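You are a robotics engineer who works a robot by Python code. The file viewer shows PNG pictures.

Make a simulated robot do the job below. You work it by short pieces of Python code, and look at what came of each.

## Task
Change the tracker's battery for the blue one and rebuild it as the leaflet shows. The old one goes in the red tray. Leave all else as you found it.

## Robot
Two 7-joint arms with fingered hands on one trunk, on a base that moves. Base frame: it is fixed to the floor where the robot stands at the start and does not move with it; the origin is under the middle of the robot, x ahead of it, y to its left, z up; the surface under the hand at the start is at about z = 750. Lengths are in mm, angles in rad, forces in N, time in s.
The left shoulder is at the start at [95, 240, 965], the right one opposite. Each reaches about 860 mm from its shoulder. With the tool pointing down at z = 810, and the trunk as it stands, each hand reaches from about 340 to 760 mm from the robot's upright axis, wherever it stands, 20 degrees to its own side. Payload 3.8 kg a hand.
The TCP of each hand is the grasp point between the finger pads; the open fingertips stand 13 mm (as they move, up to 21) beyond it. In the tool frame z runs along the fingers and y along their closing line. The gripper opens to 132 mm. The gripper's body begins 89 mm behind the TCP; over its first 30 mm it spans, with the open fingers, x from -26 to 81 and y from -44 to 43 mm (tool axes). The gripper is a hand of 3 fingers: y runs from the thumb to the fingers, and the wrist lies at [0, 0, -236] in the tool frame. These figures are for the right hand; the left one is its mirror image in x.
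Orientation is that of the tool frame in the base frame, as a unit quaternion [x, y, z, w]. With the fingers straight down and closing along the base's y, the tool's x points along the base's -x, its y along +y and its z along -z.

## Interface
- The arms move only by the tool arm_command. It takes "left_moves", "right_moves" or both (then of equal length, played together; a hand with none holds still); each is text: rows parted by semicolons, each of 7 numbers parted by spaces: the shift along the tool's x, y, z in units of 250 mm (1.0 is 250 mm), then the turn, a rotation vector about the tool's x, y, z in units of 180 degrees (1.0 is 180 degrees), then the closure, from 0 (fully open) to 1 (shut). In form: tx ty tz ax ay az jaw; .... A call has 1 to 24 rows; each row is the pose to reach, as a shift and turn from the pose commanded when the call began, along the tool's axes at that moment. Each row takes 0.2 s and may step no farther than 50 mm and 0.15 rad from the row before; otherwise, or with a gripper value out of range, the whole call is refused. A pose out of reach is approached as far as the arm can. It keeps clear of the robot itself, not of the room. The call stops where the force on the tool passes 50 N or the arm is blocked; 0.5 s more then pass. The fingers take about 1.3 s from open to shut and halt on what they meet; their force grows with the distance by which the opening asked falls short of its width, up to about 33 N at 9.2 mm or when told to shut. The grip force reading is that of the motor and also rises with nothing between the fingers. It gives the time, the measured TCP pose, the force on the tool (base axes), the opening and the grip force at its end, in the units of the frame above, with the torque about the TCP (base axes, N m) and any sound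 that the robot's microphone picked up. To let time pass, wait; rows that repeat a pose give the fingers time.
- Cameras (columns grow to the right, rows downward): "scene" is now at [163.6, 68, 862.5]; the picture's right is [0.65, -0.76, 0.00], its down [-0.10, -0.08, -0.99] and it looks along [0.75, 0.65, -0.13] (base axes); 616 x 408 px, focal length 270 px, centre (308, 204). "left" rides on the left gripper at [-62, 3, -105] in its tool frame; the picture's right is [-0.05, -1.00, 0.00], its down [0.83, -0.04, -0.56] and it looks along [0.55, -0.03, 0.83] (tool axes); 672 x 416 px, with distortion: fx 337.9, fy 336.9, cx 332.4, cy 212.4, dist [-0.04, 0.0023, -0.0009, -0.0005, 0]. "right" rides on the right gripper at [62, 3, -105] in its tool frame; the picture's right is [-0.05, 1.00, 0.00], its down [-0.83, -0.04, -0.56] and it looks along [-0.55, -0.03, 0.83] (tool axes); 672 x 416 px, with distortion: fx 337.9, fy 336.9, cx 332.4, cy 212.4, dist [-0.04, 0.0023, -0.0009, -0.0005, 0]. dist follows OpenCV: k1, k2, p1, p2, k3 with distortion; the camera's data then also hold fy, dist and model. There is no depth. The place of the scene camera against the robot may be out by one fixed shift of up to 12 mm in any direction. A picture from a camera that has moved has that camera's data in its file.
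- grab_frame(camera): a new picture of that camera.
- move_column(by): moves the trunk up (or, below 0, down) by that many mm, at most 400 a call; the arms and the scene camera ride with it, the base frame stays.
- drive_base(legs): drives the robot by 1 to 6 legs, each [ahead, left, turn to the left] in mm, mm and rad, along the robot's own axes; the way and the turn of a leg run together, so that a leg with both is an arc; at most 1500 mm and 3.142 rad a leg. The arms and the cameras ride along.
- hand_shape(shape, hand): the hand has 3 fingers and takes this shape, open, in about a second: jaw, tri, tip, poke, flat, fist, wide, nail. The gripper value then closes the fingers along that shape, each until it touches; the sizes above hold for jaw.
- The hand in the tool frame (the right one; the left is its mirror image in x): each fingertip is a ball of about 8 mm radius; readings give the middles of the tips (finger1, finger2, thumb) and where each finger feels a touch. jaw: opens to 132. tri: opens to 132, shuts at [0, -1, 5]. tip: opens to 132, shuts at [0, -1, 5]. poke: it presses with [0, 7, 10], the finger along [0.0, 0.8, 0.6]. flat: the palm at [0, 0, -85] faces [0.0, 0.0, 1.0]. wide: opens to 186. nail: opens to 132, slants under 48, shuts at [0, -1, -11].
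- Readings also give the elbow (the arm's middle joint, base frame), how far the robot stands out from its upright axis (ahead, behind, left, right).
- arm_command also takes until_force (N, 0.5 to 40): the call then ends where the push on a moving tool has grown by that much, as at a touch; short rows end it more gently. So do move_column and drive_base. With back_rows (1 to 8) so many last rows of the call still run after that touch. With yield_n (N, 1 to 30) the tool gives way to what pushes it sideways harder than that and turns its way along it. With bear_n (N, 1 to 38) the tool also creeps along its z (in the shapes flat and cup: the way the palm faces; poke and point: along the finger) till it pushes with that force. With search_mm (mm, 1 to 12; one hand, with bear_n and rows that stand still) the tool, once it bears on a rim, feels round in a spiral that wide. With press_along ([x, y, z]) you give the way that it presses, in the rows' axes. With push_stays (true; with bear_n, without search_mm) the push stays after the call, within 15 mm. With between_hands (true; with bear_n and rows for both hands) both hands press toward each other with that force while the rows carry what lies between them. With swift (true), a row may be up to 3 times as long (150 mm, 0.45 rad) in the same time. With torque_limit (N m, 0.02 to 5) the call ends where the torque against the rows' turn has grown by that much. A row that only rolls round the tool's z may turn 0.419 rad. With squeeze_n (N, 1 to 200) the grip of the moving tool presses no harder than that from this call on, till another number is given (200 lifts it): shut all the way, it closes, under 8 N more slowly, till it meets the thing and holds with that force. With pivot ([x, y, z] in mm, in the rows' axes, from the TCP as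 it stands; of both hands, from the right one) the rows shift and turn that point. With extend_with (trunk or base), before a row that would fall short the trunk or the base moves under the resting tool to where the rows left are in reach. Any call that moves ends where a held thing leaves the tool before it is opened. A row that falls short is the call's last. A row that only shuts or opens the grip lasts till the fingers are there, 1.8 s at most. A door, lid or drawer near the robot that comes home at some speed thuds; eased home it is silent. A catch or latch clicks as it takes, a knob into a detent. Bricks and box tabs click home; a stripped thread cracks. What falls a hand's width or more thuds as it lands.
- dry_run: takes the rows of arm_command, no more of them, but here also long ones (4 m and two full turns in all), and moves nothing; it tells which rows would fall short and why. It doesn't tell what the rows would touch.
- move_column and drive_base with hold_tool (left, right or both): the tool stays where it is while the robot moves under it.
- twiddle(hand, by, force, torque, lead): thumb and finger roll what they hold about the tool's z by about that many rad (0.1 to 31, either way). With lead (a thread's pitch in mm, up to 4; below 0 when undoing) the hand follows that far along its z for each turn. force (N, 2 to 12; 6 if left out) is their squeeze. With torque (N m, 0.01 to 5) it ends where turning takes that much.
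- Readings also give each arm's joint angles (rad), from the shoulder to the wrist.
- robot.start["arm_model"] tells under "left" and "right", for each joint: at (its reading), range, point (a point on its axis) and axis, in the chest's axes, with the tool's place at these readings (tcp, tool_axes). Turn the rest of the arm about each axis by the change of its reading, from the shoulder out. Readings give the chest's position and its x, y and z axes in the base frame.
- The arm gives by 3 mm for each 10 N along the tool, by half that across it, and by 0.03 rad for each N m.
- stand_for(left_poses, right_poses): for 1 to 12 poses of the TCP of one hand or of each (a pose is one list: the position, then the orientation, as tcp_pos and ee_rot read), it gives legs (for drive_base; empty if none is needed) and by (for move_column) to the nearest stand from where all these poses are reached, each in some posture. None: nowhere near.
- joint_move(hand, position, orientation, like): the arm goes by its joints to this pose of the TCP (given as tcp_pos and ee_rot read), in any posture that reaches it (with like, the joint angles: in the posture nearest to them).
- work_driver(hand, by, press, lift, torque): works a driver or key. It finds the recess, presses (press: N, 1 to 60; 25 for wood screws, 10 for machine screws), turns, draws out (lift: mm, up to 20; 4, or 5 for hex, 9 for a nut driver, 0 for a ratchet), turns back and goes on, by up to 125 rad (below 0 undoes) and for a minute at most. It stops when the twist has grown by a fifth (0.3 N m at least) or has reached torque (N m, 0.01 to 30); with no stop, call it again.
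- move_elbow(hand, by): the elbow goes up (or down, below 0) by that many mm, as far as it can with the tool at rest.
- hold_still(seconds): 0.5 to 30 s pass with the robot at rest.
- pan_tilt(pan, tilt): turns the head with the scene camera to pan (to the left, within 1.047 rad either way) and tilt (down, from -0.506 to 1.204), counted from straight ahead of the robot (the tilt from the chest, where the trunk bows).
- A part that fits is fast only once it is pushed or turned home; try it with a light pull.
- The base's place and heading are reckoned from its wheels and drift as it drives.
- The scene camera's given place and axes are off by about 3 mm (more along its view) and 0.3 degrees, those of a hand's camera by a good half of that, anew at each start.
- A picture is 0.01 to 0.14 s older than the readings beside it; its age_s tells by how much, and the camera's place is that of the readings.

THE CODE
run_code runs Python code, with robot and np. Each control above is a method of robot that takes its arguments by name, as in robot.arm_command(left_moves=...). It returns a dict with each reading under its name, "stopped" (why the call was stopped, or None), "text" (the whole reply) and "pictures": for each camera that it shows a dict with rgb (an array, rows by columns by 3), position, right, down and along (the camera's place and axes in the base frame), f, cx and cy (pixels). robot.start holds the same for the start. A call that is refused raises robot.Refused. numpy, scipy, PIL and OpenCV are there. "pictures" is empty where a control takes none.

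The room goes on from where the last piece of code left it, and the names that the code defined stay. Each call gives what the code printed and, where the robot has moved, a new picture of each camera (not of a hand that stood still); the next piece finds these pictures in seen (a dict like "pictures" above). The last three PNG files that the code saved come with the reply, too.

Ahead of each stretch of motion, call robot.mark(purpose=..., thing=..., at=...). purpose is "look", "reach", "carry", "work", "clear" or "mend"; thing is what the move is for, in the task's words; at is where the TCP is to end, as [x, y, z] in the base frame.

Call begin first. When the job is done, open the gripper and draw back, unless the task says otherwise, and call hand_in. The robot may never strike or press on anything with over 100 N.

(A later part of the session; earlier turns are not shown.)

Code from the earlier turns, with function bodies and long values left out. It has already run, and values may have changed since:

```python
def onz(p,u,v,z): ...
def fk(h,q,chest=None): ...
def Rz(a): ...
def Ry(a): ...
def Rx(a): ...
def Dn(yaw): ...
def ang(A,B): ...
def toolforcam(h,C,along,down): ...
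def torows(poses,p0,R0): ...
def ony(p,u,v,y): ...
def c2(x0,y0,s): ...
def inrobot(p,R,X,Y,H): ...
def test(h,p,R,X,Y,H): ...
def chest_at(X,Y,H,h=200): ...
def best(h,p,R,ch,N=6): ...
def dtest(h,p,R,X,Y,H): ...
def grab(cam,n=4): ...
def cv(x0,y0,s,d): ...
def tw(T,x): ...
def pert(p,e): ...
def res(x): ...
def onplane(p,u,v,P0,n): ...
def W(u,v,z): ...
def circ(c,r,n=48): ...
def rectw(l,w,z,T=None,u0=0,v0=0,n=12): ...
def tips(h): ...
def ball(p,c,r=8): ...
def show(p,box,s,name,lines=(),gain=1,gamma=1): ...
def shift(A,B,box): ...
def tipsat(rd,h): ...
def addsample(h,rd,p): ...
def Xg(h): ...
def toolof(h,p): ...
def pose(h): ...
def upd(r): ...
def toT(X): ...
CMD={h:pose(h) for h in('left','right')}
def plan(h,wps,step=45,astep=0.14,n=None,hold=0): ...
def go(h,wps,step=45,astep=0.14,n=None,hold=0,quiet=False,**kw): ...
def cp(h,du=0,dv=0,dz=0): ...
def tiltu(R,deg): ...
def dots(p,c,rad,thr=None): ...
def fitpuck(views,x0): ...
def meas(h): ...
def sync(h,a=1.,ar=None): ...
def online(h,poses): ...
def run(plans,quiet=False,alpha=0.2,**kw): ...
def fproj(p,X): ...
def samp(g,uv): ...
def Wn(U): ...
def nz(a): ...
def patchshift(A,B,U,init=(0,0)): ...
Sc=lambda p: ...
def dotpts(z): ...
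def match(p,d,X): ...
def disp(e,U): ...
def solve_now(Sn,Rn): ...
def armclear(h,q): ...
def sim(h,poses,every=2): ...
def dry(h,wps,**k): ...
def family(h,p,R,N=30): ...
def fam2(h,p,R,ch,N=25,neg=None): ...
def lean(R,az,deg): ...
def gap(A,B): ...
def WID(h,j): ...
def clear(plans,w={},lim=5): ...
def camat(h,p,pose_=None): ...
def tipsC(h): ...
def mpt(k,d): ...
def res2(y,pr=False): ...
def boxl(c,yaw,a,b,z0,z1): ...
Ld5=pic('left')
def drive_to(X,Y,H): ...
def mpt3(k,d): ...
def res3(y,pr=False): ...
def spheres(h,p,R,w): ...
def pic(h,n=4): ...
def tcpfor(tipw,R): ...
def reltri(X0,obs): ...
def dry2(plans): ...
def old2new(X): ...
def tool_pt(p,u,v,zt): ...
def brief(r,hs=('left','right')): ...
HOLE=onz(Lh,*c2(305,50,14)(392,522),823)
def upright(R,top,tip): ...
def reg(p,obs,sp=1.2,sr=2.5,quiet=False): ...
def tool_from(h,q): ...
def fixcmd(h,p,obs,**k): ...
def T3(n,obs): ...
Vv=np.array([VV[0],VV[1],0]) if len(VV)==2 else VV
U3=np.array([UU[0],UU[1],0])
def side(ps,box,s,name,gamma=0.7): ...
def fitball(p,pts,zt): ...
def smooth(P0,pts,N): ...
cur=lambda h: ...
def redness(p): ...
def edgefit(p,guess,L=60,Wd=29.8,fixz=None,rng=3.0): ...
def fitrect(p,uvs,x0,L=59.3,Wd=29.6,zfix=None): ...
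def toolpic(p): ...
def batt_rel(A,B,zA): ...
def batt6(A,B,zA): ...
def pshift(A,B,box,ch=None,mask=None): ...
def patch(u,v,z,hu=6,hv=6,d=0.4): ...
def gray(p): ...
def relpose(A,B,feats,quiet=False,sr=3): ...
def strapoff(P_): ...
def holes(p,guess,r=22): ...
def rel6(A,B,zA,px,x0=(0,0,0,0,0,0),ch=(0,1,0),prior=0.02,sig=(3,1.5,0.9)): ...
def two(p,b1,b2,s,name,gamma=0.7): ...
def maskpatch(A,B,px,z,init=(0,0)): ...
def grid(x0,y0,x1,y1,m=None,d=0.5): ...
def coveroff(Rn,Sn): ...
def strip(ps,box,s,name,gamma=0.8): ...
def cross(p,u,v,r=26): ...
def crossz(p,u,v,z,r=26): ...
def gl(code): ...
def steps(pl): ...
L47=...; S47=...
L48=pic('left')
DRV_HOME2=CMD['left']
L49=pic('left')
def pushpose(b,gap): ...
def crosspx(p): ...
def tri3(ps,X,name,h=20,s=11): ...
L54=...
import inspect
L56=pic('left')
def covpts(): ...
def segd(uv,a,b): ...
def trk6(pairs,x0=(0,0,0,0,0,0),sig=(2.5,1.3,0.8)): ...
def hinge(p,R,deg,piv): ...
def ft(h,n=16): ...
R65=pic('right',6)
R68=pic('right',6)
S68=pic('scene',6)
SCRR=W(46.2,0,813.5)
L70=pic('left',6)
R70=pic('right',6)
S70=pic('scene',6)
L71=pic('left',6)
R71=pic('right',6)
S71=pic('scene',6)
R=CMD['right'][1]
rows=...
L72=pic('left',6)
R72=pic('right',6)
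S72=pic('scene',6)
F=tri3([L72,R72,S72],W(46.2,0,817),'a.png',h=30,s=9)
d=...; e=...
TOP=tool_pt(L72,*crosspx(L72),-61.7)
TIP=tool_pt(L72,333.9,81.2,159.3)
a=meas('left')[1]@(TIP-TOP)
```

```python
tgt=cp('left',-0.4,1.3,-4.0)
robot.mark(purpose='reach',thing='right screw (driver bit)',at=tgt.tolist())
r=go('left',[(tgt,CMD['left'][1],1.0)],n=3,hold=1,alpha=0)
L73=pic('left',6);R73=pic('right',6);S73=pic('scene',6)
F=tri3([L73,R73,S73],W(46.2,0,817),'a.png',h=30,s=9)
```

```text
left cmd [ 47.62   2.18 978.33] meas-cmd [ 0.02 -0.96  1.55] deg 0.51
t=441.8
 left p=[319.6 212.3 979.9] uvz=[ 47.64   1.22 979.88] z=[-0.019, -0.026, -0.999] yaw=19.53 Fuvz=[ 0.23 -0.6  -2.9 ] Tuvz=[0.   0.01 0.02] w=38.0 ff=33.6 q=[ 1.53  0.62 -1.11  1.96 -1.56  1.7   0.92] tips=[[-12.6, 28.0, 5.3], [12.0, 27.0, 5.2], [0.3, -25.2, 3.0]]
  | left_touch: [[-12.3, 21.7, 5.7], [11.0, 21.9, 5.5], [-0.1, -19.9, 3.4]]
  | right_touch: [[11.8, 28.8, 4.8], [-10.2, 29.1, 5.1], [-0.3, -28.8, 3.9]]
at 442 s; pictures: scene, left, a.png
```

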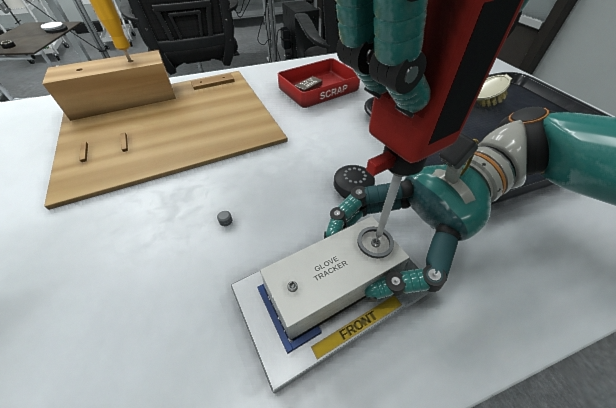

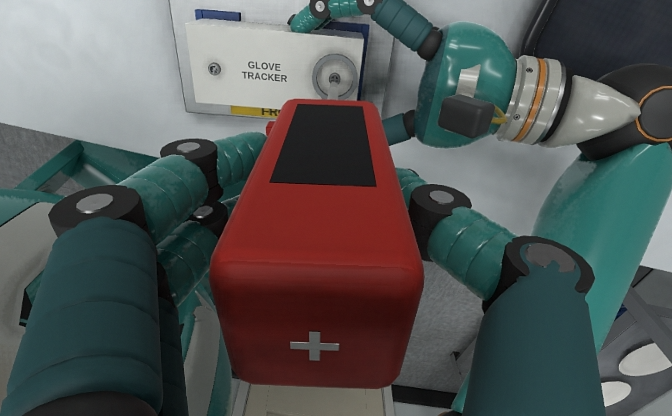

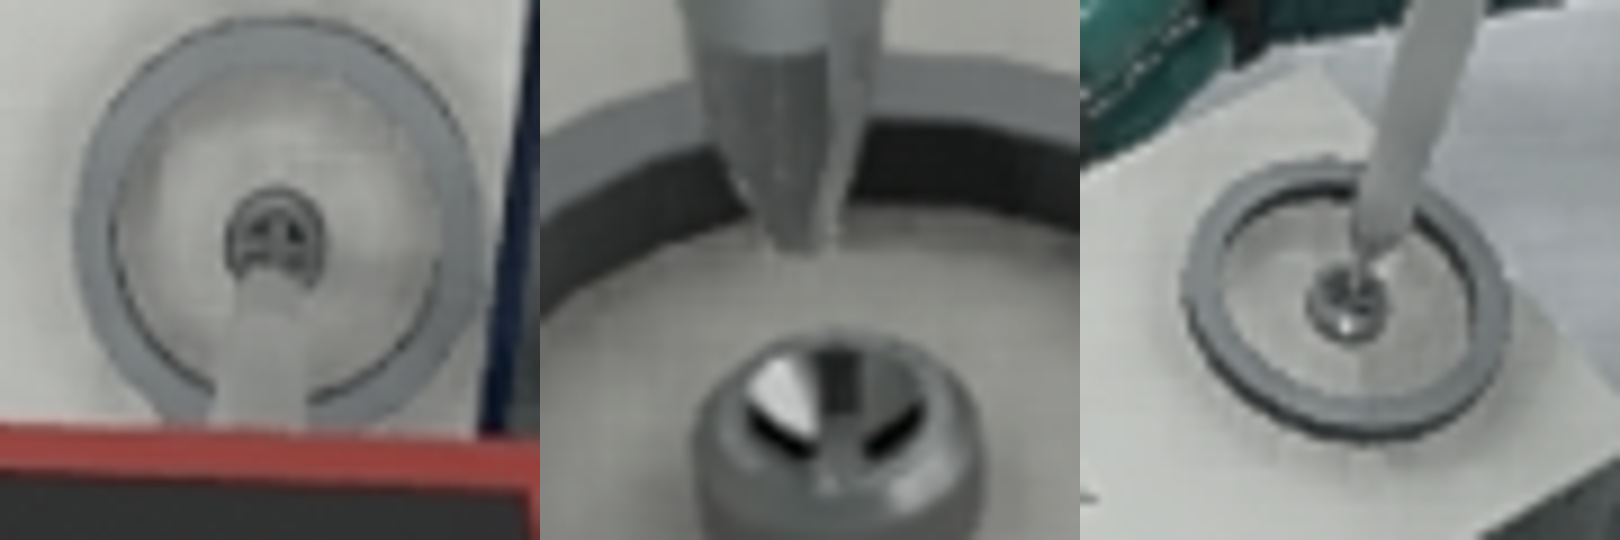

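```python
d,e=reltri(SCRR,[(R73,F[1](838,402),F[1](803,247)),(S73,F[2](1351,293),F[2](1367,268))]);print(d,e)
assert np.hypot(d[0],d[1])<1.4 and 3.5<d[2]<8
robot.mark(purpose='work',thing='right screw (finish tightening)',at=cp('left',0,0,-9).tolist())
r=upd(robot.work_driver(hand='left',by=20,press=18,lift=7))
def short(r): print('\n'.join(l for l in r['text'].split('\n') if not l.startswith(('left_j','right_j','chest','head','stands','robot x','trunk','left j','right j','left_sh','right_sh','left_el','right_el'))))
short(r)
sync('left');print(toT(CMD['left'][0]),toT(meas('right')[0]))
L74=pic('left',6);R74=pic('right',6);S74=pic('scene',6)
F=tri3([L74,R74,S74],W(46.2,0,815),'a.png',h=30,s=9)
strip([R73,R74],(210,10,470,370),2.6,'b.png')
```

```text
[-0.04 -0.8   6.13] [array([-0.5,  0.2]), array([-0.1, -0.1])]
t: 459.6
left_tcp_pos: [321.3, 211.2, 969.9]
left_ee_rot: [-0.19, 0.981, 0.008, -0.024]
left_wrist_force: [-1.7, 0.1, -6.7]
left_ft_torque: [0.02, 0.01, 0.3]
left_grip_width: 39.0
left_finger_force: 33.1
left_fingertips: [[-12.6, 28.0, 5.3], [11.5, 25.8, 4.8], [0.7, -25.5, 3.3]]
left_touch: [[-11.7, 21.4, 5.0], [10.7, 20.9, 4.8], [-0.4, -20.2, 3.0]]
right_tcp_pos: [314.0, 231.2, 793.1]
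right_ee_rot: [0.464, 0.644, 0.357, -0.492]
right_wrist_force: [-1.7, -0.1, 7.4]
right_ft_torque: [-0.03, 0.1, -0.05]
right_grip_width: 48.9
right_finger_force: 20.0
right_fingertips: [[12.0, 33.2, 4.7], [-12.1, 33.1, 5.5], [0.3, -33.2, 4.3]]
right_touch: [[12.6, 29.6, 5.7], [-10.9, 28.6, 5.3], [-0.1, -29.5, 4.0]]
heard: click
turned: 0.0
stopped: the twist has grown
[ 49.34   3.04 969.66] [ 26.35   1.28 792.7 ]
at 460 s; pictures: scene, left, a.png, b.png
```

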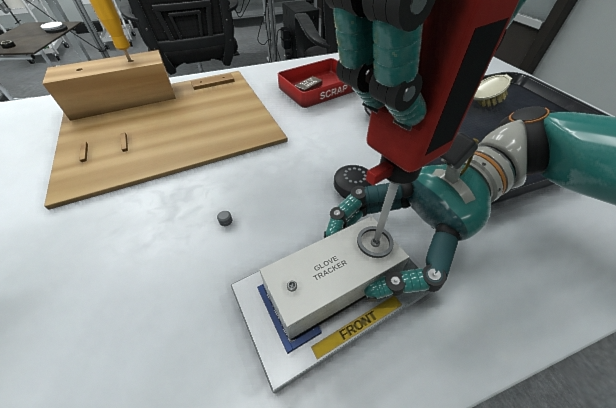

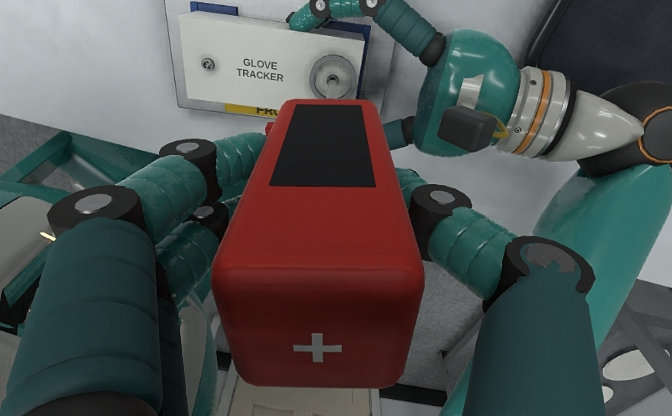

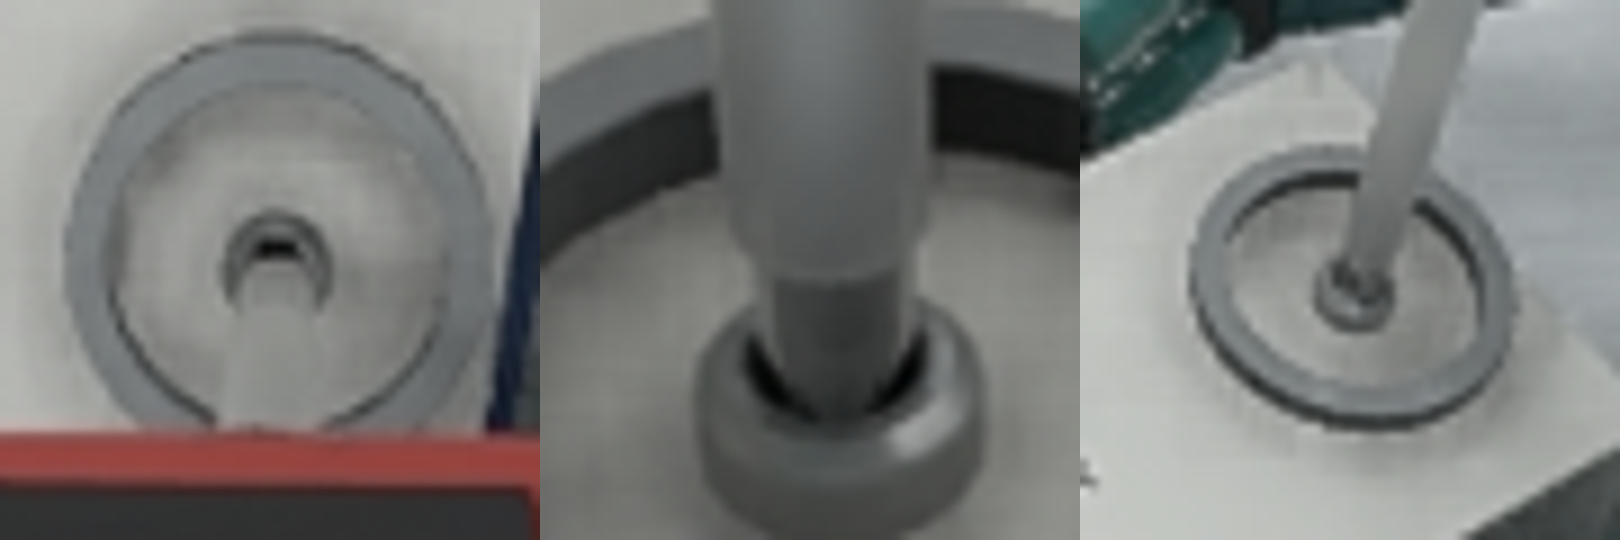

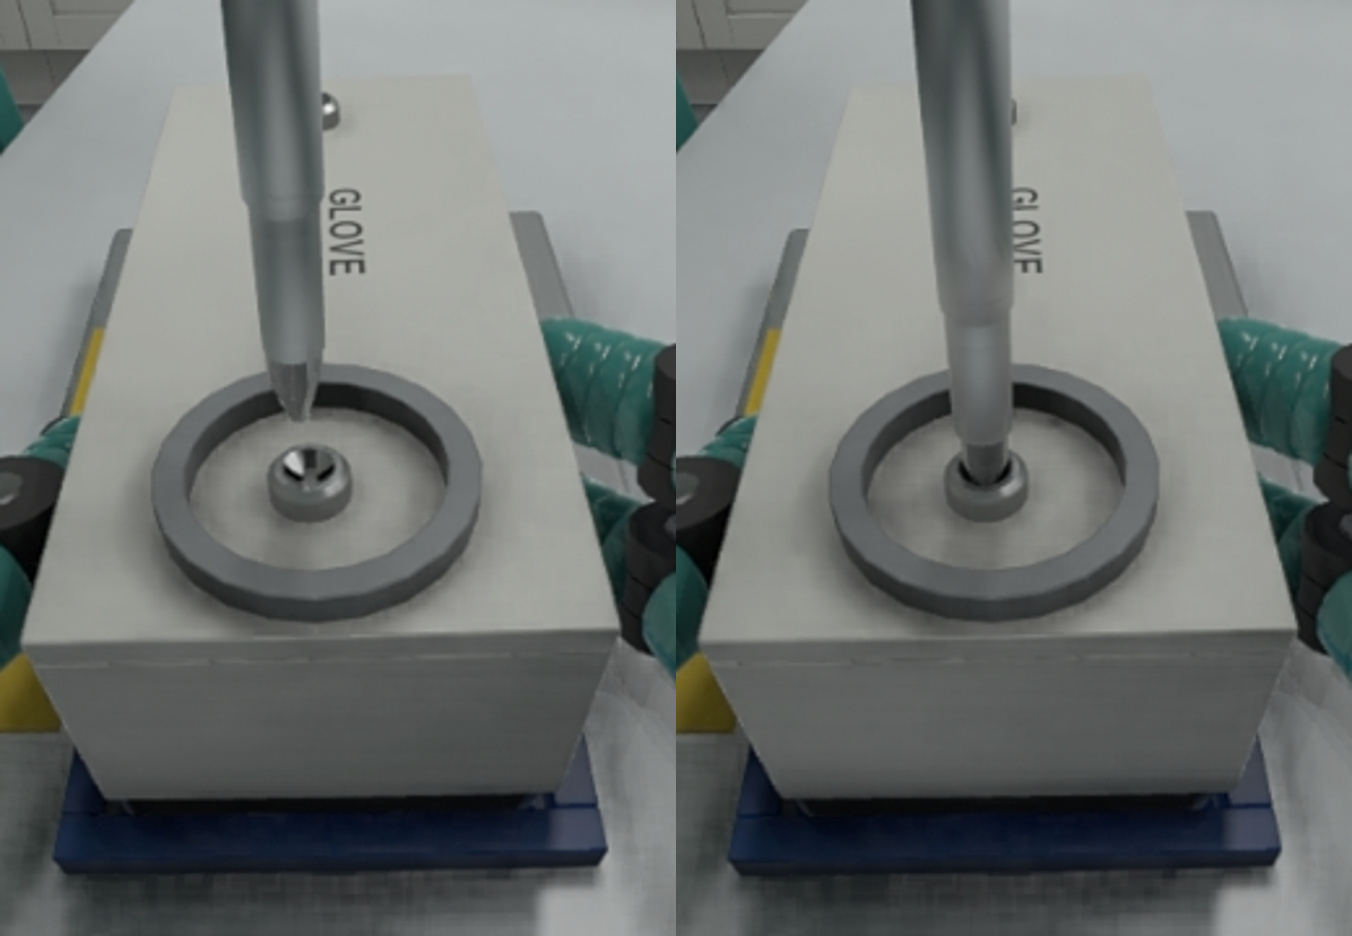

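```python
p,R=CMD['left'];tip0=p+R@TIP
robot.mark(purpose='clear',thing='driver bit (out of the right screw)',at=(p+[0,0,15]).tolist())
rows=[(tip0-(Rz(a)@R)@TIP,Rz(a)@R,1.0) for a in (1.5,3.2,4.5,4.5,4.5,4.5)]
r=run({'left':rows},alpha=0)
print(r['right_wrist_force'])
```

```text
left cmd [ 49.02   3.17 969.66] meas-cmd [-0.17  0.76  0.5 ] deg 0.88
t=460.9
 left p=[322.5 212.  970.2] uvz=[ 48.85   3.93 970.15] z=[-0.021, -0.051, -0.998] yaw=25.60 Fuvz=[-0.09  0.31 -3.19] Tuvz=[ 0.02 -0.01  0.02] w=39.0 ff=32.6 q=[ 1.51  0.63 -1.11  1.95 -1.57  1.68  0.99] tips=[[-12.6, 28.0, 5.3], [11.5, 25.8, 4.8], [0.7, -25.5, 3.3]]
  | left_touch: [[-12.1, 22.0, 5.1], [10.6, 22.1, 5.5], [-0.2, -19.9, 3.5]]
  | right_touch: [[11.7, 29.6, 5.2], [-11.2, 29.4, 4.6], [-0.4, -28.4, 4.2]]
[-1.0, -0.6, 8.6]
at 461 s; pictures: scene, left
```

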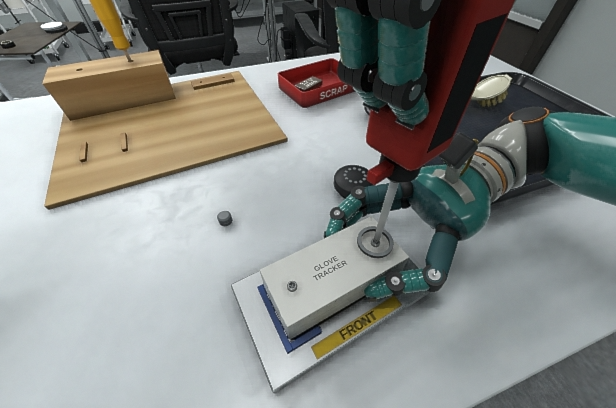

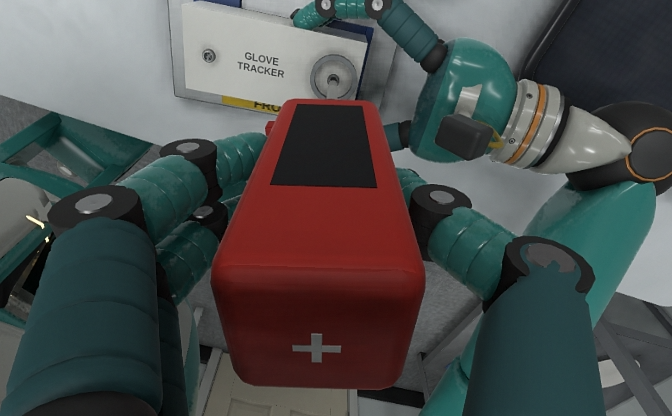

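```python
R=CMD['left'][1]
r=run({'left':[(cp('left',0,0,dz),R,1.0) for dz in (2,5,9,14)]},until_force=5,alpha=0.7)
print(r['right_wrist_force'])
L75=pic('left',6);R75=pic('right',6);S75=pic('scene',6)
strip([R73,R75],(210,10,470,370),2.6,'b.png')
print(DRV_HOME2,HOLE,crosspx(L75))
show(L75,(313,60,353,110),16,'a.png',gamma=0.8)
side([L49,Ld5],(230,0,440,130),4,'c.png');print(L49['tool'],Ld5['tool'])
```

```text
left cmd [ 49.02   3.17 983.66] meas-cmd [-0.11  0.44  0.19] deg 0.85
t=462.1
 left p=[322.2 211.8 983.8] uvz=[ 48.91   3.61 983.85] z=[-0.02, -0.051, -0.998] yaw=25.61 Fuvz=[ 0.7  -0.75 -3.3 ] Tuvz=[-0.02  0.03  0.01] w=39.0 ff=32.6 q=[ 1.53  0.64 -1.1   1.95 -1.54  1.69  1.  ] tips=[[-12.6, 28.0, 5.3], [11.5, 25.8, 4.8], [0.7, -25.5, 3.3]]
  | left_touch: [[-11.6, 21.1, 4.7], [11.3, 21.8, 4.3], [-0.6, -20.5, 2.9]]
  | right_touch: [[11.6, 28.3, 4.8], [-11.1, 28.4, 4.8], [0.1, -29.8, 3.6]]
[-0.9, -0.8, 7.8]
(array([759.61, 608.38, 921.18]), array([[ 0.25, -0.97,  0.03],
       [-0.97, -0.25, -0.02],
       [ 0.03, -0.02, -1.  ]])) [762.18 605.88 823.  ] (np.float64(316.3735314033853), np.float64(347.52192708556777))
(array([ 758.4 ,  609.47, 1001.15]), array([[ 0.25, -0.97,  0.03],
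       [-0.97, -0.25, -0.02],
       [ 0.03, -0.02, -1.  ]])) (array([ 763.98,  605.29, 1000.51]), array([[ 0.25, -0.97, -0.  ],
       [-0.97, -0.25,  0.  ],
       [-0.  , -0.  , -1.  ]]))
at 462 s; pictures: scene, left, b.png, a.png, c.png
```

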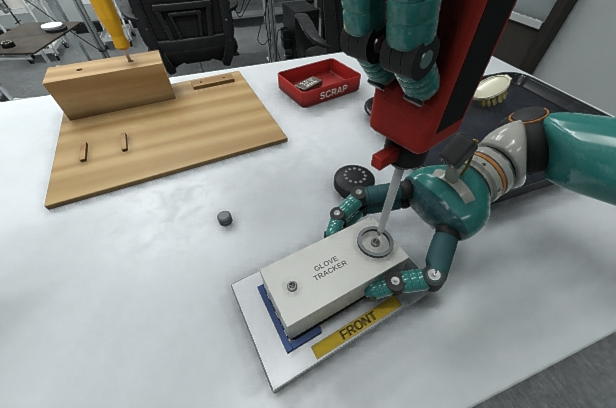

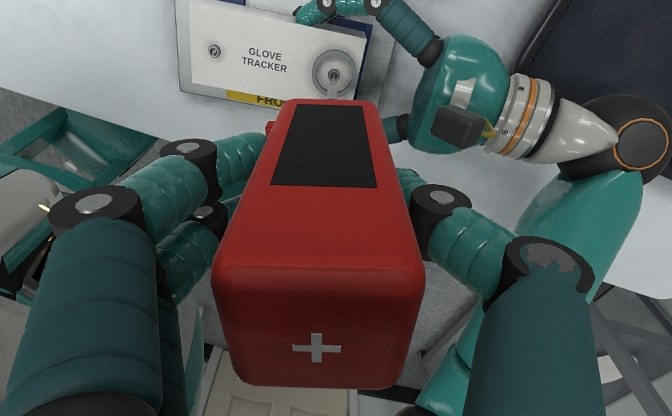

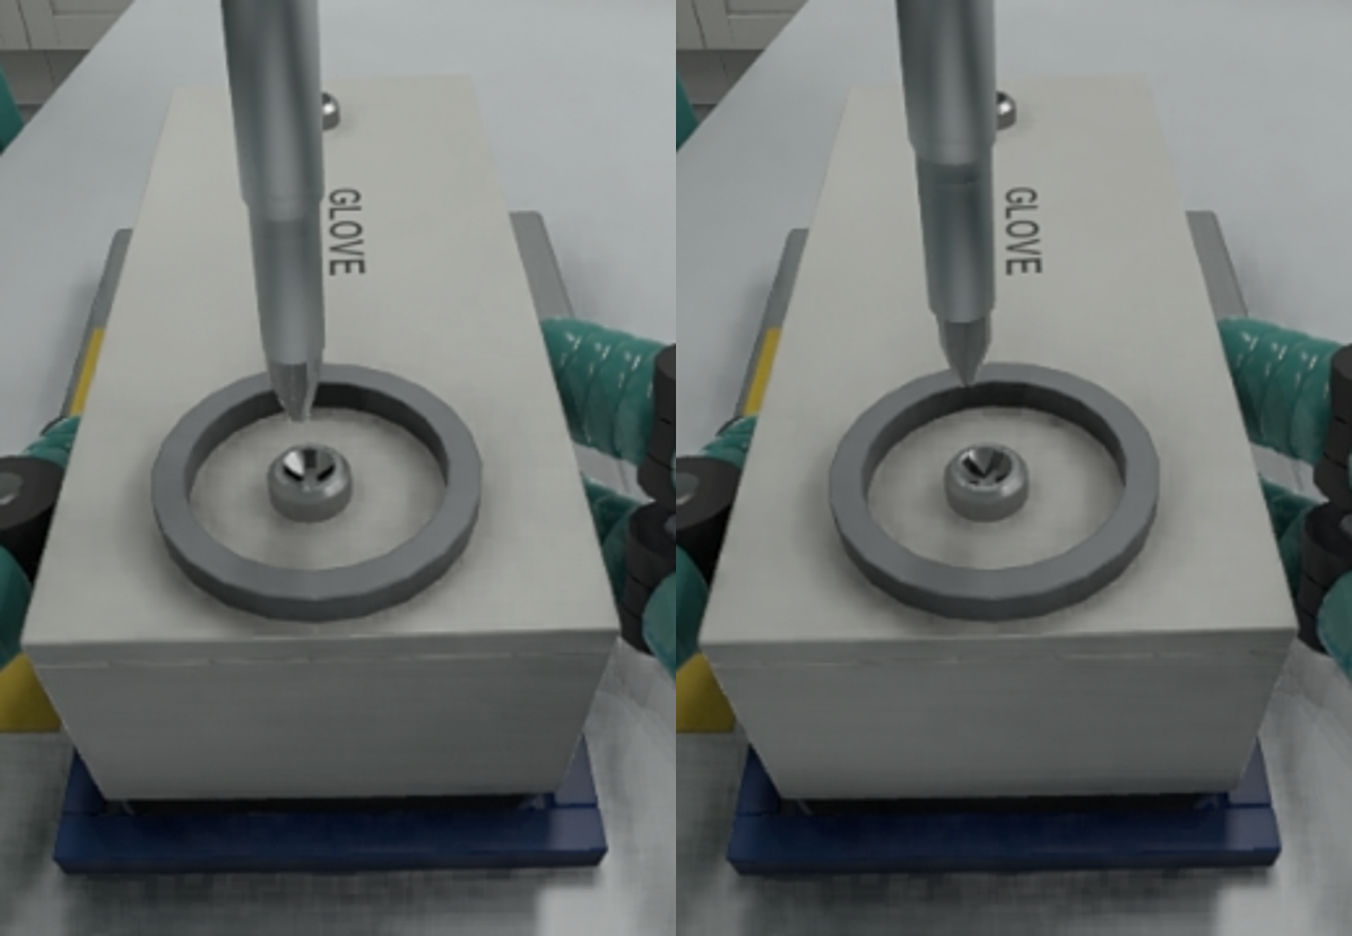

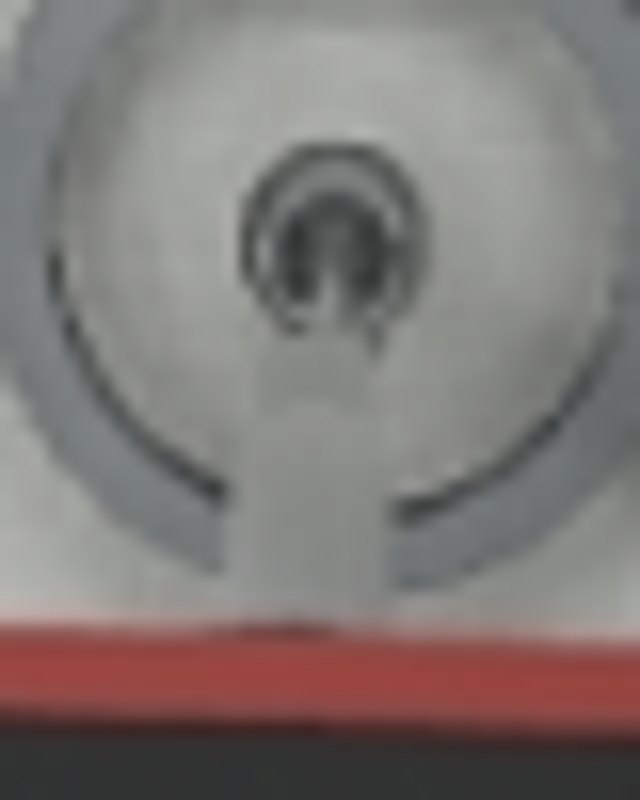

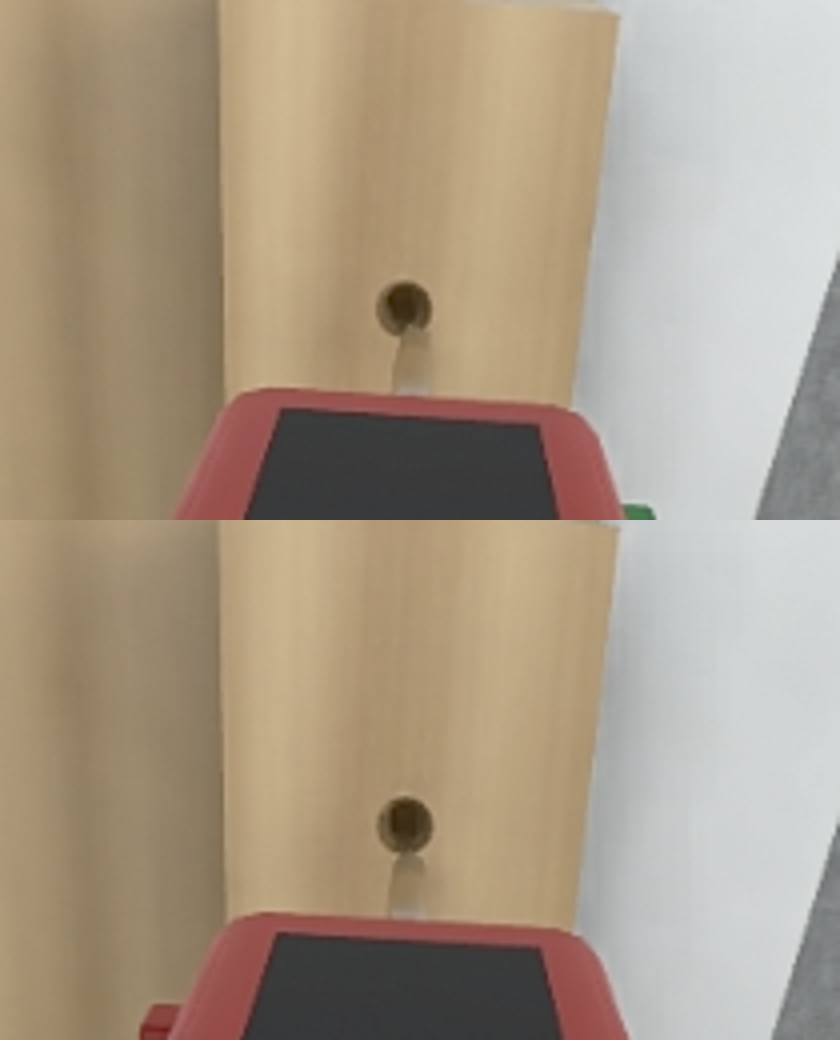

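```python
TOP=tool_pt(L75,*crosspx(L75),-61.7);TIP=tool_pt(L75,333.4,80.3,159.0);print(TOP,TIP)
RH=upright(Dn(104.4),TOP,TIP);Rm=upright(Dn(45),TOP,TIP)
hov=tcpfor(HOLE+[0,0,16],RH);print(hov,np.degrees(ang(RH,Dn(104.4))))
p0=CMD['left'][0]
wps=[(p0+[8,14,30],CMD['left'][1],1.0),(np.array([430,360,1030.]),Rm,1.0),(np.array([680,590,1030.]),upright(Dn(95),TOP,TIP),1.0),(hov+[-8,-2,14],RH,1.0),(hov,RH,1.0)]
pL=smooth(cur('left'),wps,24);pl={'left':pL}
print(steps(pl),clear(pl,{'left':50,'right':60}),dry2(pl))
```

```text
[  2.83   2.93 -61.7 ] [ -3.8   -1.31 159.  ]
[763.63 607.25 998.04] 2.041195142393147
left 24 max step 35 mm 0.091 rad total turn 79
gaps [43, 46, 50, 49, 48, 62, 87, 117, 149, 180, 212, 245, 279, 313, 347, 382, 417, 451, 478, 499, 513, 520, 520, 520]
['every row is in reach']
True (True, [43, 46, 50, 49, 48, 62, 87, 117, 149, 180, 212, 245, 279, 313, 347, 382, 417, 451, 478, 499, 513, 520, 520, 520]) True
at 462 s; pictures: scene
```

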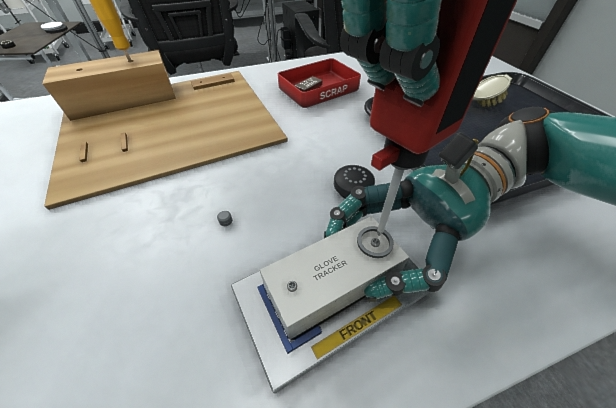

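```python
sim('left',pL,4)
robot.mark(purpose='carry',thing='electric driver (back to its block)',at=hov.tolist())
r=run(pl,alpha=0.5)
print(r['right_wrist_force'],r['chest position'])
L76=pic('left',6);S76=pic('scene',6)
side([Ld5,L76],(300,55,365,105),12,'a.png',gamma=0.9)
side([S76],(40,20,130,100),10,'b.png',gamma=0.9)
print(crosspx(L76))
```

```text
Traceback (most recent call last):
  File "code243", line 2, in <module>
    sim('left',pL,4)
    ~~~^^^^^^^^^^^^^
  File "code33", line 12, in sim
    if i%every==0 or i==len(poses)-1: print(i,toT(p).round(),'e%.1f'%e,q,'elbow',fk(h,q)[2][3].round(),'leaflet %.0f'%armclear(h,q))
                                                                                                                      ~~~~~~~~^^^^^
  File "code33", line 7, in armclear
    t,R,p=fk(h,q);return min(segd(p[1],p[3],LEAF),segd(p[3],p[5],LEAF),segd(p[5],t,LEAF))
                             ~~~~^^^^^^^^^^^^^^^^
  File "code206", line 17, in segd
    d=b-a;t=np.clip(((uv-a)@d)/(d@d),0,1);return np.linalg.norm(uv-a-t[:,None]*d,axis=1)
                     ~~~~~~^~
ValueError: matmul: Input operand 1 has a mismatch in its core dimension 0, with gufunc signature (n?,k),(k,m?)->(n?,m?) (size 336 is different from 3)
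at 462 s; pictures: none, as the robot has not moved
```

```python
segpx=segd
exec(inspect.getsource(trk6).replace('segd(','segpx('))
def segd(a,b,P):
    return segpx(np.asarray(P,float).reshape(-1,3),np.asarray(a,float),np.asarray(b,float)).min()
sim('left',pL,4)
```

```text
0 [ 48.   5. 986.] e0.0 [ 1.53  0.64 -1.09  1.95 -1.53  1.7   1.  ] elbow [ 463.  479. 1178.] leaflet 229
4 [  15.   48. 1018.] e0.0 [ 1.52  0.81 -1.02  2.03 -1.45  1.74  1.01] elbow [ 473.  530. 1196.] leaflet 219
8 [ -64.  161. 1030.] e0.0 [ 1.39  1.21 -0.92  2.1  -1.39  1.72  0.96] elbow [ 458.  663. 1213.] leaflet 199
12 [-123.  289. 1030.] e0.0 [ 1.27  1.46 -0.9   1.87 -1.39  1.68  0.84] elbow [ 422.  736. 1228.] leaflet 208
16 [-183.  418. 1030.] e0.0 [ 1.24  1.5  -0.93  1.43 -1.43  1.68  0.73] elbow [ 415.  746. 1229.] leaflet 209
20 [-195.  526. 1014.] e0.0 [ 1.4   1.23 -1.02  0.7  -1.6   1.7   0.52] elbow [ 457.  666. 1215.] leaflet 200
23 [-193.  545.  998.] e0.0 [ 1.46  1.1  -1.05  0.41 -1.64  1.67  0.38] elbow [ 468.  624. 1211.] leaflet 203
at 462 s; pictures: none, as the robot has not moved
```

```python
robot.mark(purpose='carry',thing='electric driver (back to its block)',at=hov.tolist())
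r=run(pl,alpha=0.5)
print(r['right_wrist_force'],r['chest position'])
L76=pic('left',6);S76=pic('scene',6)
side([Ld5,L76],(300,55,365,105),12,'a.png',gamma=0.9)
side([S76],(40,20,130,100),10,'b.png',gamma=0.9)
print(crosspx(L76))
```

```text
left cmd [-192.85  544.69  998.04] meas-cmd [0.99 0.09 1.37] deg 0.30
t=467.3
 left p=[764.  606.3 999.4] uvz=[-191.86  544.78  999.41] z=[0.024, -0.02, -1.0] yaw=104.38 Fuvz=[ 0.92 -0.4  -3.  ] Tuvz=[ 0.01 -0.01 -0.02] w=38.6 ff=32.7 q=[ 1.45  1.09 -1.    0.41 -1.69  1.68  0.38] tips=[[-12.6, 28.0, 5.3], [11.5, 25.8, 4.8], [-0.1, -24.4, 2.9]]
  | left_touch: [[-12.0, 21.8, 5.4], [10.6, 21.9, 4.7], [-0.2, -20.3, 2.7]]
  | right_touch: [[11.5, 28.4, 5.4], [-10.8, 28.9, 4.7], [1.1, -29.3, 4.2]]
[-0.9, -1.3, 7.7] [-1.2, 375.9, 1181.7]
(np.float64(315.3818720580436), np.float64(353.91126409053345))
at 467 s; pictures: scene, left, a.png, b.png
```

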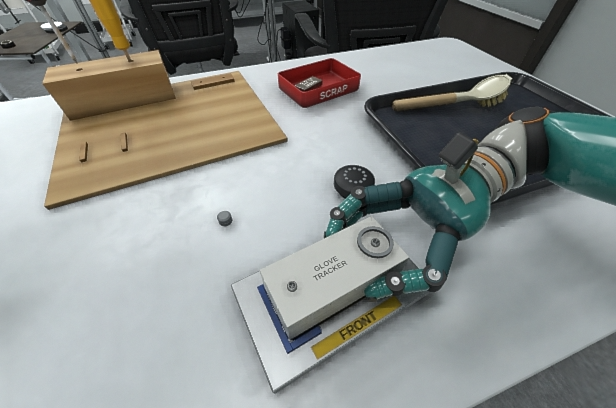

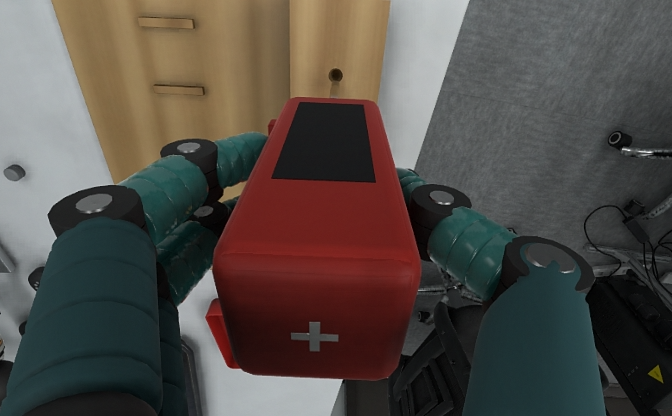

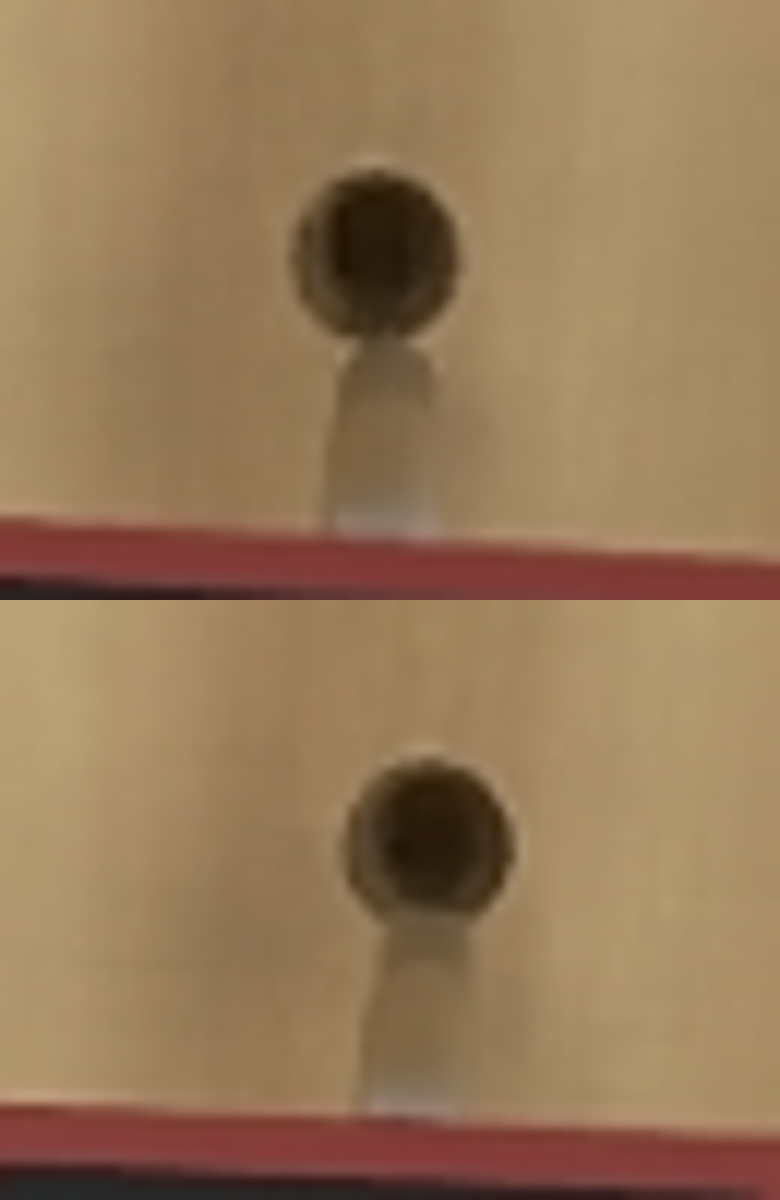

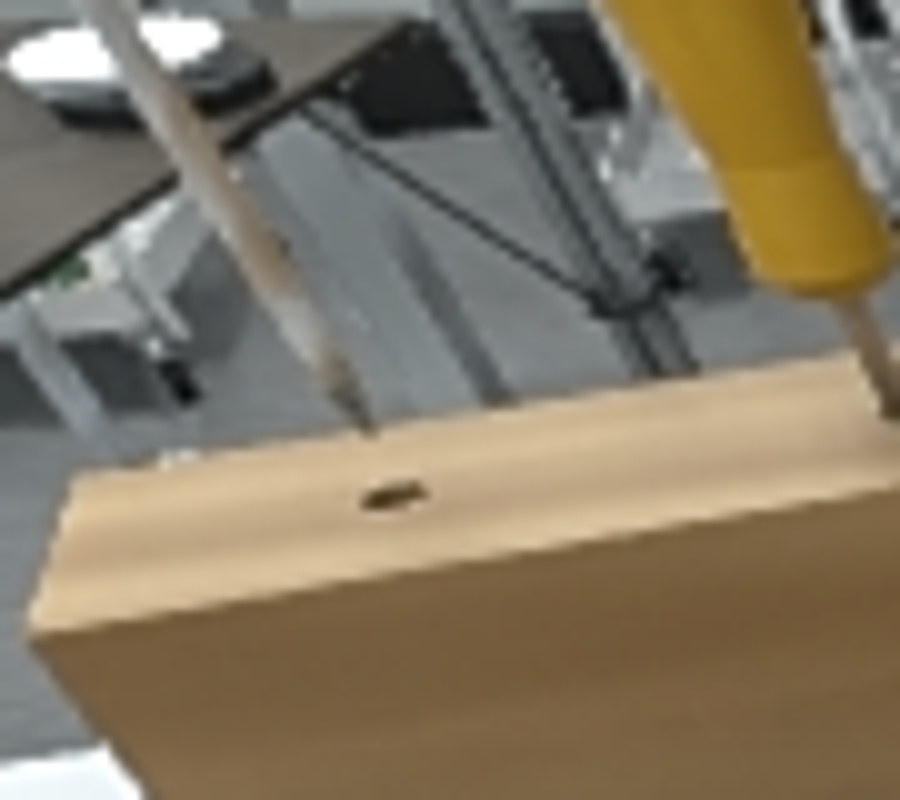

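```python
d,e=reltri(HOLE,[(L76,(335.3,74.9),(335.2,79.3)),(S76,(78.9,69.1),(76.8,63.1))]);print(d,e)
xx_,yy_,w_=cross(L76,315,337,30);cx_=((w_*xx_).sum()/w_.sum(),(w_*yy_).sum()/w_.sum());print(cx_)
def csize(p,c):
    x,y,w=cross(p,int(c[0]),int(c[1]),32);cx=(w*x).sum()/w.sum();return np.sqrt((w*(x-cx)**2).sum()/w.sum())
print(csize(L76,cx_),csize(L75,(316,347)),csize(L56,(313,343)))
for zt in (-61.7,-60):
    TOP=tool_pt(L76,*cx_,zt);TIP=tool_pt(L76,335.2,79.3,zt+220.7);a=meas('left')[1]@(TIP-TOP);print(TOP,TIP,np.degrees(np.arctan2([a@U3,a@Vv],-a[2])))
```

```text
[1.6  0.21 9.89] [array([0.2, 0.8]), array([-0.3,  0.2])]
(np.float64(314.16889706687556), np.float64(336.24089704239077))
10.664916487176338 10.970658779901337 11.05920418546243
[ -1.07   3.48 -61.7 ] [ -4.59  -2.62 159.  ] [0.55 0.51]
[  1.28   3.5  -60.  ] [ -4.23  -2.66 160.7 ] [0.03 0.55]
at 467 s; pictures: none, as the robot has not moved
```

```python
p,R=CMD['left'];TOP=tool_pt(L76,*cx_,-60.5);TIP=tool_pt(L76,335.2,79.3,160.2)
tip0=p+R@TIP;RH=upright(R,TOP,TIP);q=tip0-RH@TIP-1.1*np.array(U3)-0.2*np.array(Vv)
rows=[(q+[0,0,-dz],RH,1.0) for dz in (4,9,14,20,28,36,44,52,60,67,72,76,79,82)]
robot.mark(purpose='carry',thing='electric driver (into its block)',at=(q+[0,0,-76]).tolist())
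r=run({'left':rows},until_force=3.5,alpha=0)
L77=pic('left',6);S77=pic('scene',6)
side([S47,S77],(20,0,150,100),7,'b.png',gamma=0.9)
```

```text
left cmd [-192.54  545.94  978.94] meas-cmd [ 0.24 -0.63  0.  ] deg 0.11
t=469.0
 left p=[764.4 606.9 978.9] uvz=[-192.31  545.31  978.94] z=[0.02, -0.028, -0.999] yaw=104.47 Fuvz=[-0.32  0.63 -2.3 ] Tuvz=[-0.02 -0.    0.01] w=38.6 ff=33.1 q=[ 1.44  1.05 -1.01  0.34 -1.69  1.65  0.34] tips=[[-12.6, 28.0, 5.3], [11.5, 25.8, 4.8], [-0.1, -24.4, 2.9]]
  | left_touch: [[-12.2, 21.7, 4.2], [11.2, 21.1, 5.4], [-0.2, -21.0, 3.2]]
  | right_touch: [[11.8, 28.6, 5.0], [-10.1, 29.0, 5.0], [0.1, -28.9, 4.2]]
  STOPPED: stopped in row 5 (left hand): the force on the tool changed by as much as was asked; the commanded pose now li
at 469 s; pictures: scene, left, b.png
```

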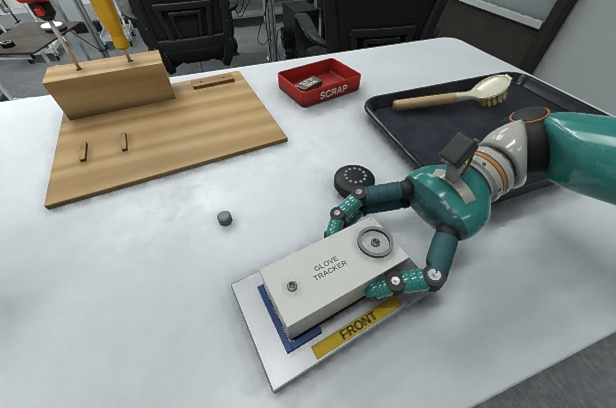

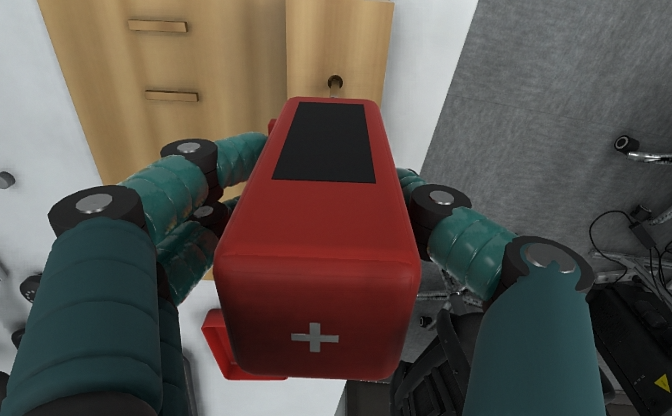

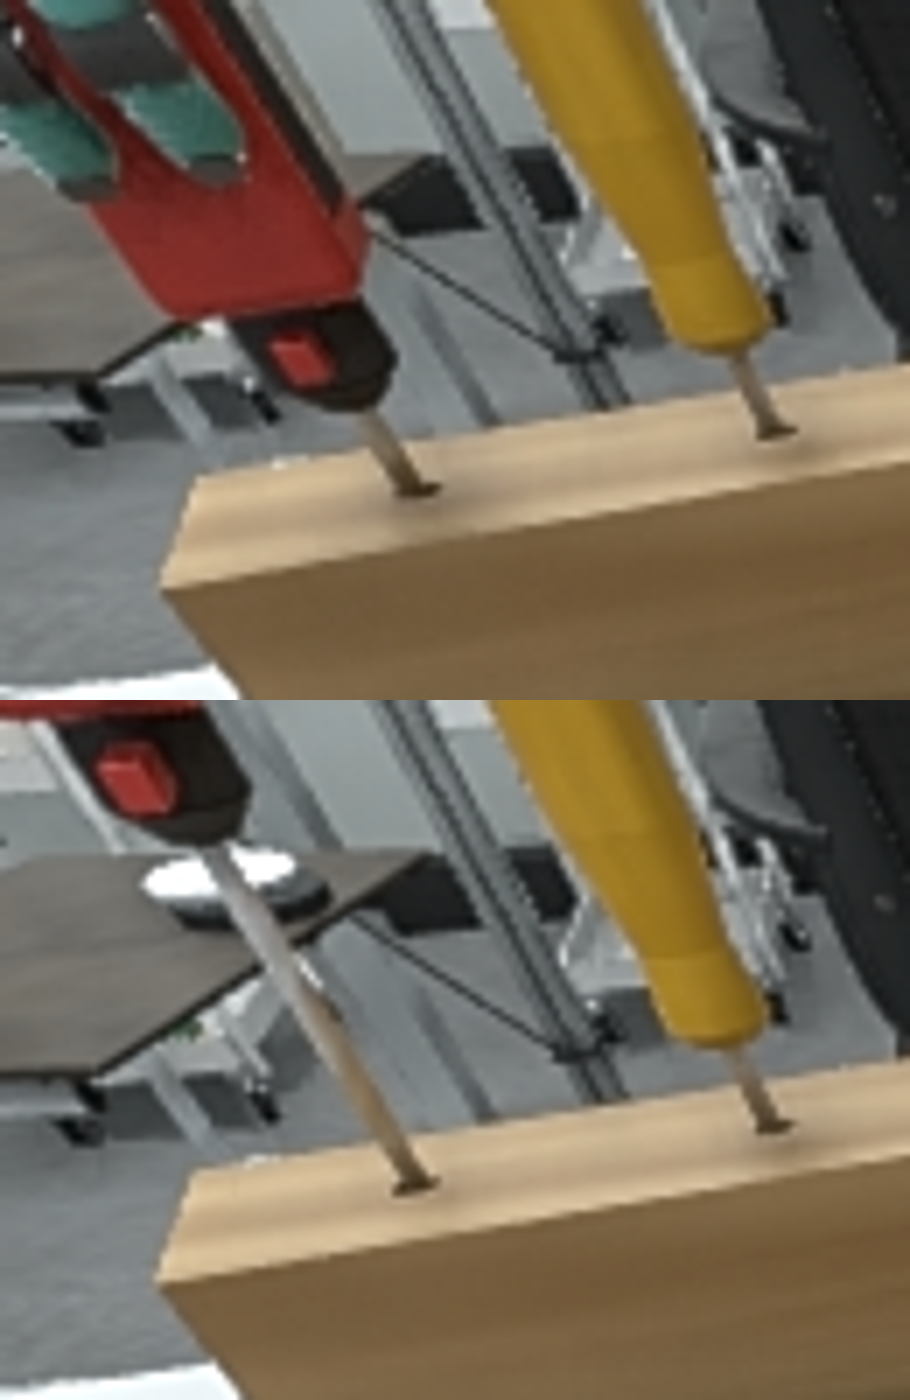

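```python
side([L76,L77],(310,60,360,105),14,'a.png',gamma=0.7)
print(toT(L48['tool'][0]),toT(L47['tool'][0]),toT(L49['tool'][0]))
print(toT(onz(L77,335.5,82,823)),toT(HOLE))
```

```text
[-195.16  541.21  921.18] [-195.19  541.19  922.18] [-196.56  540.39 1001.15]
[-192.5   544.49  823.  ] [-191.99  542.89  823.  ]
at 469 s; pictures: a.png
```

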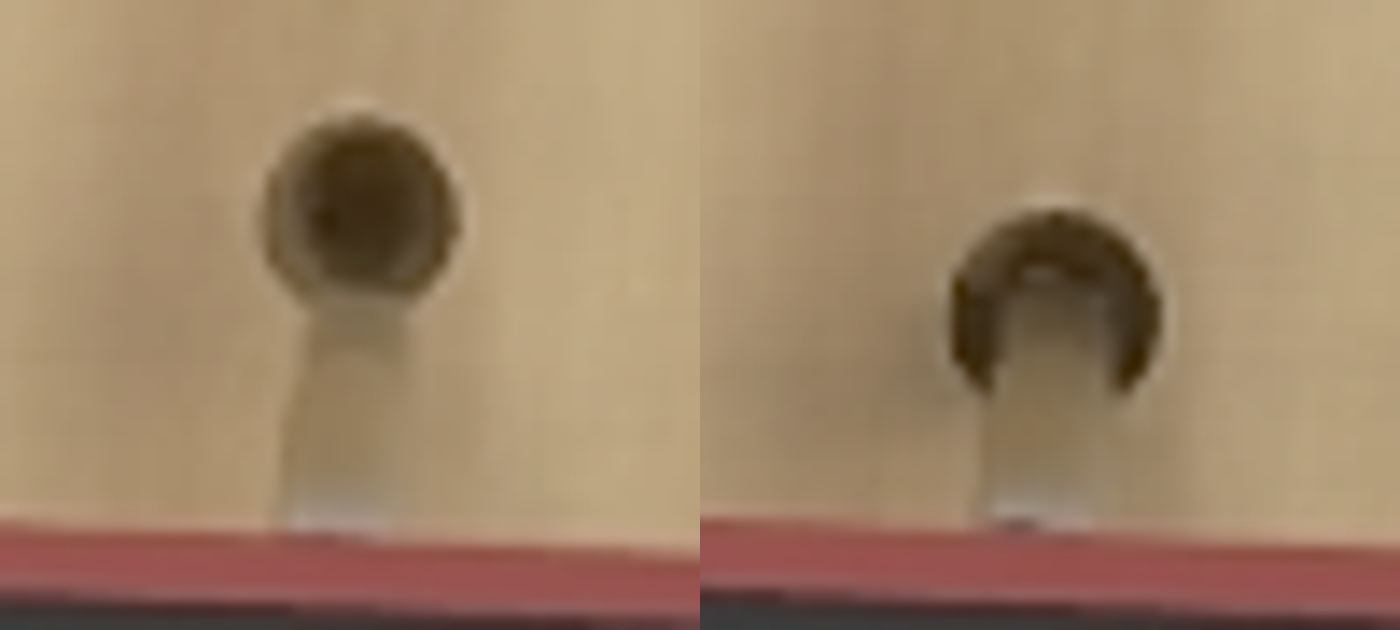

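```python
p,R=CMD['left'];q=p+1.0*np.array(U3)-0.2*np.array(Vv)
rows=[(q+[0,0,-dz],R,1.0) for dz in (0.5,3,7,13,21,29,37,45,51,55,58,61)]
r=run({'left':rows},until_force=5,alpha=0)
L78=pic('left',6);S78=pic('scene',6)
side([S47,S78],(20,0,150,100),7,'b.png',gamma=0.9)
```

```text
left cmd [-192.1   545.85  978.72] meas-cmd [0.58 0.04 1.15] deg 0.11
t=470.2
 left p=[765.2 606.3 979.9] uvz=[-191.52  545.89  979.87] z=[0.02, -0.028, -0.999] yaw=104.45 Fuvz=[-0.29  0.09 -3.  ] Tuvz=[ 0.03  0.03 -0.01] w=38.6 ff=33.3 q=[ 1.45  1.03 -1.02  0.3  -1.69  1.65  0.33] tips=[[-12.6, 28.0, 5.3], [11.5, 25.8, 4.8], [-0.1, -24.4, 2.9]]
  | left_touch: [[-11.6, 21.8, 4.7], [11.2, 20.7, 5.6], [0.1, -20.6, 2.6]]
  | right_touch: [[12.7, 29.1, 4.7], [-11.5, 28.3, 4.9], [-0.6, -29.0, 3.9]]
  STOPPED: stopped in row 4 (left hand): the force on the tool changed by as much as was asked; the commanded pose now li
at 470 s; pictures: scene, b.png
```

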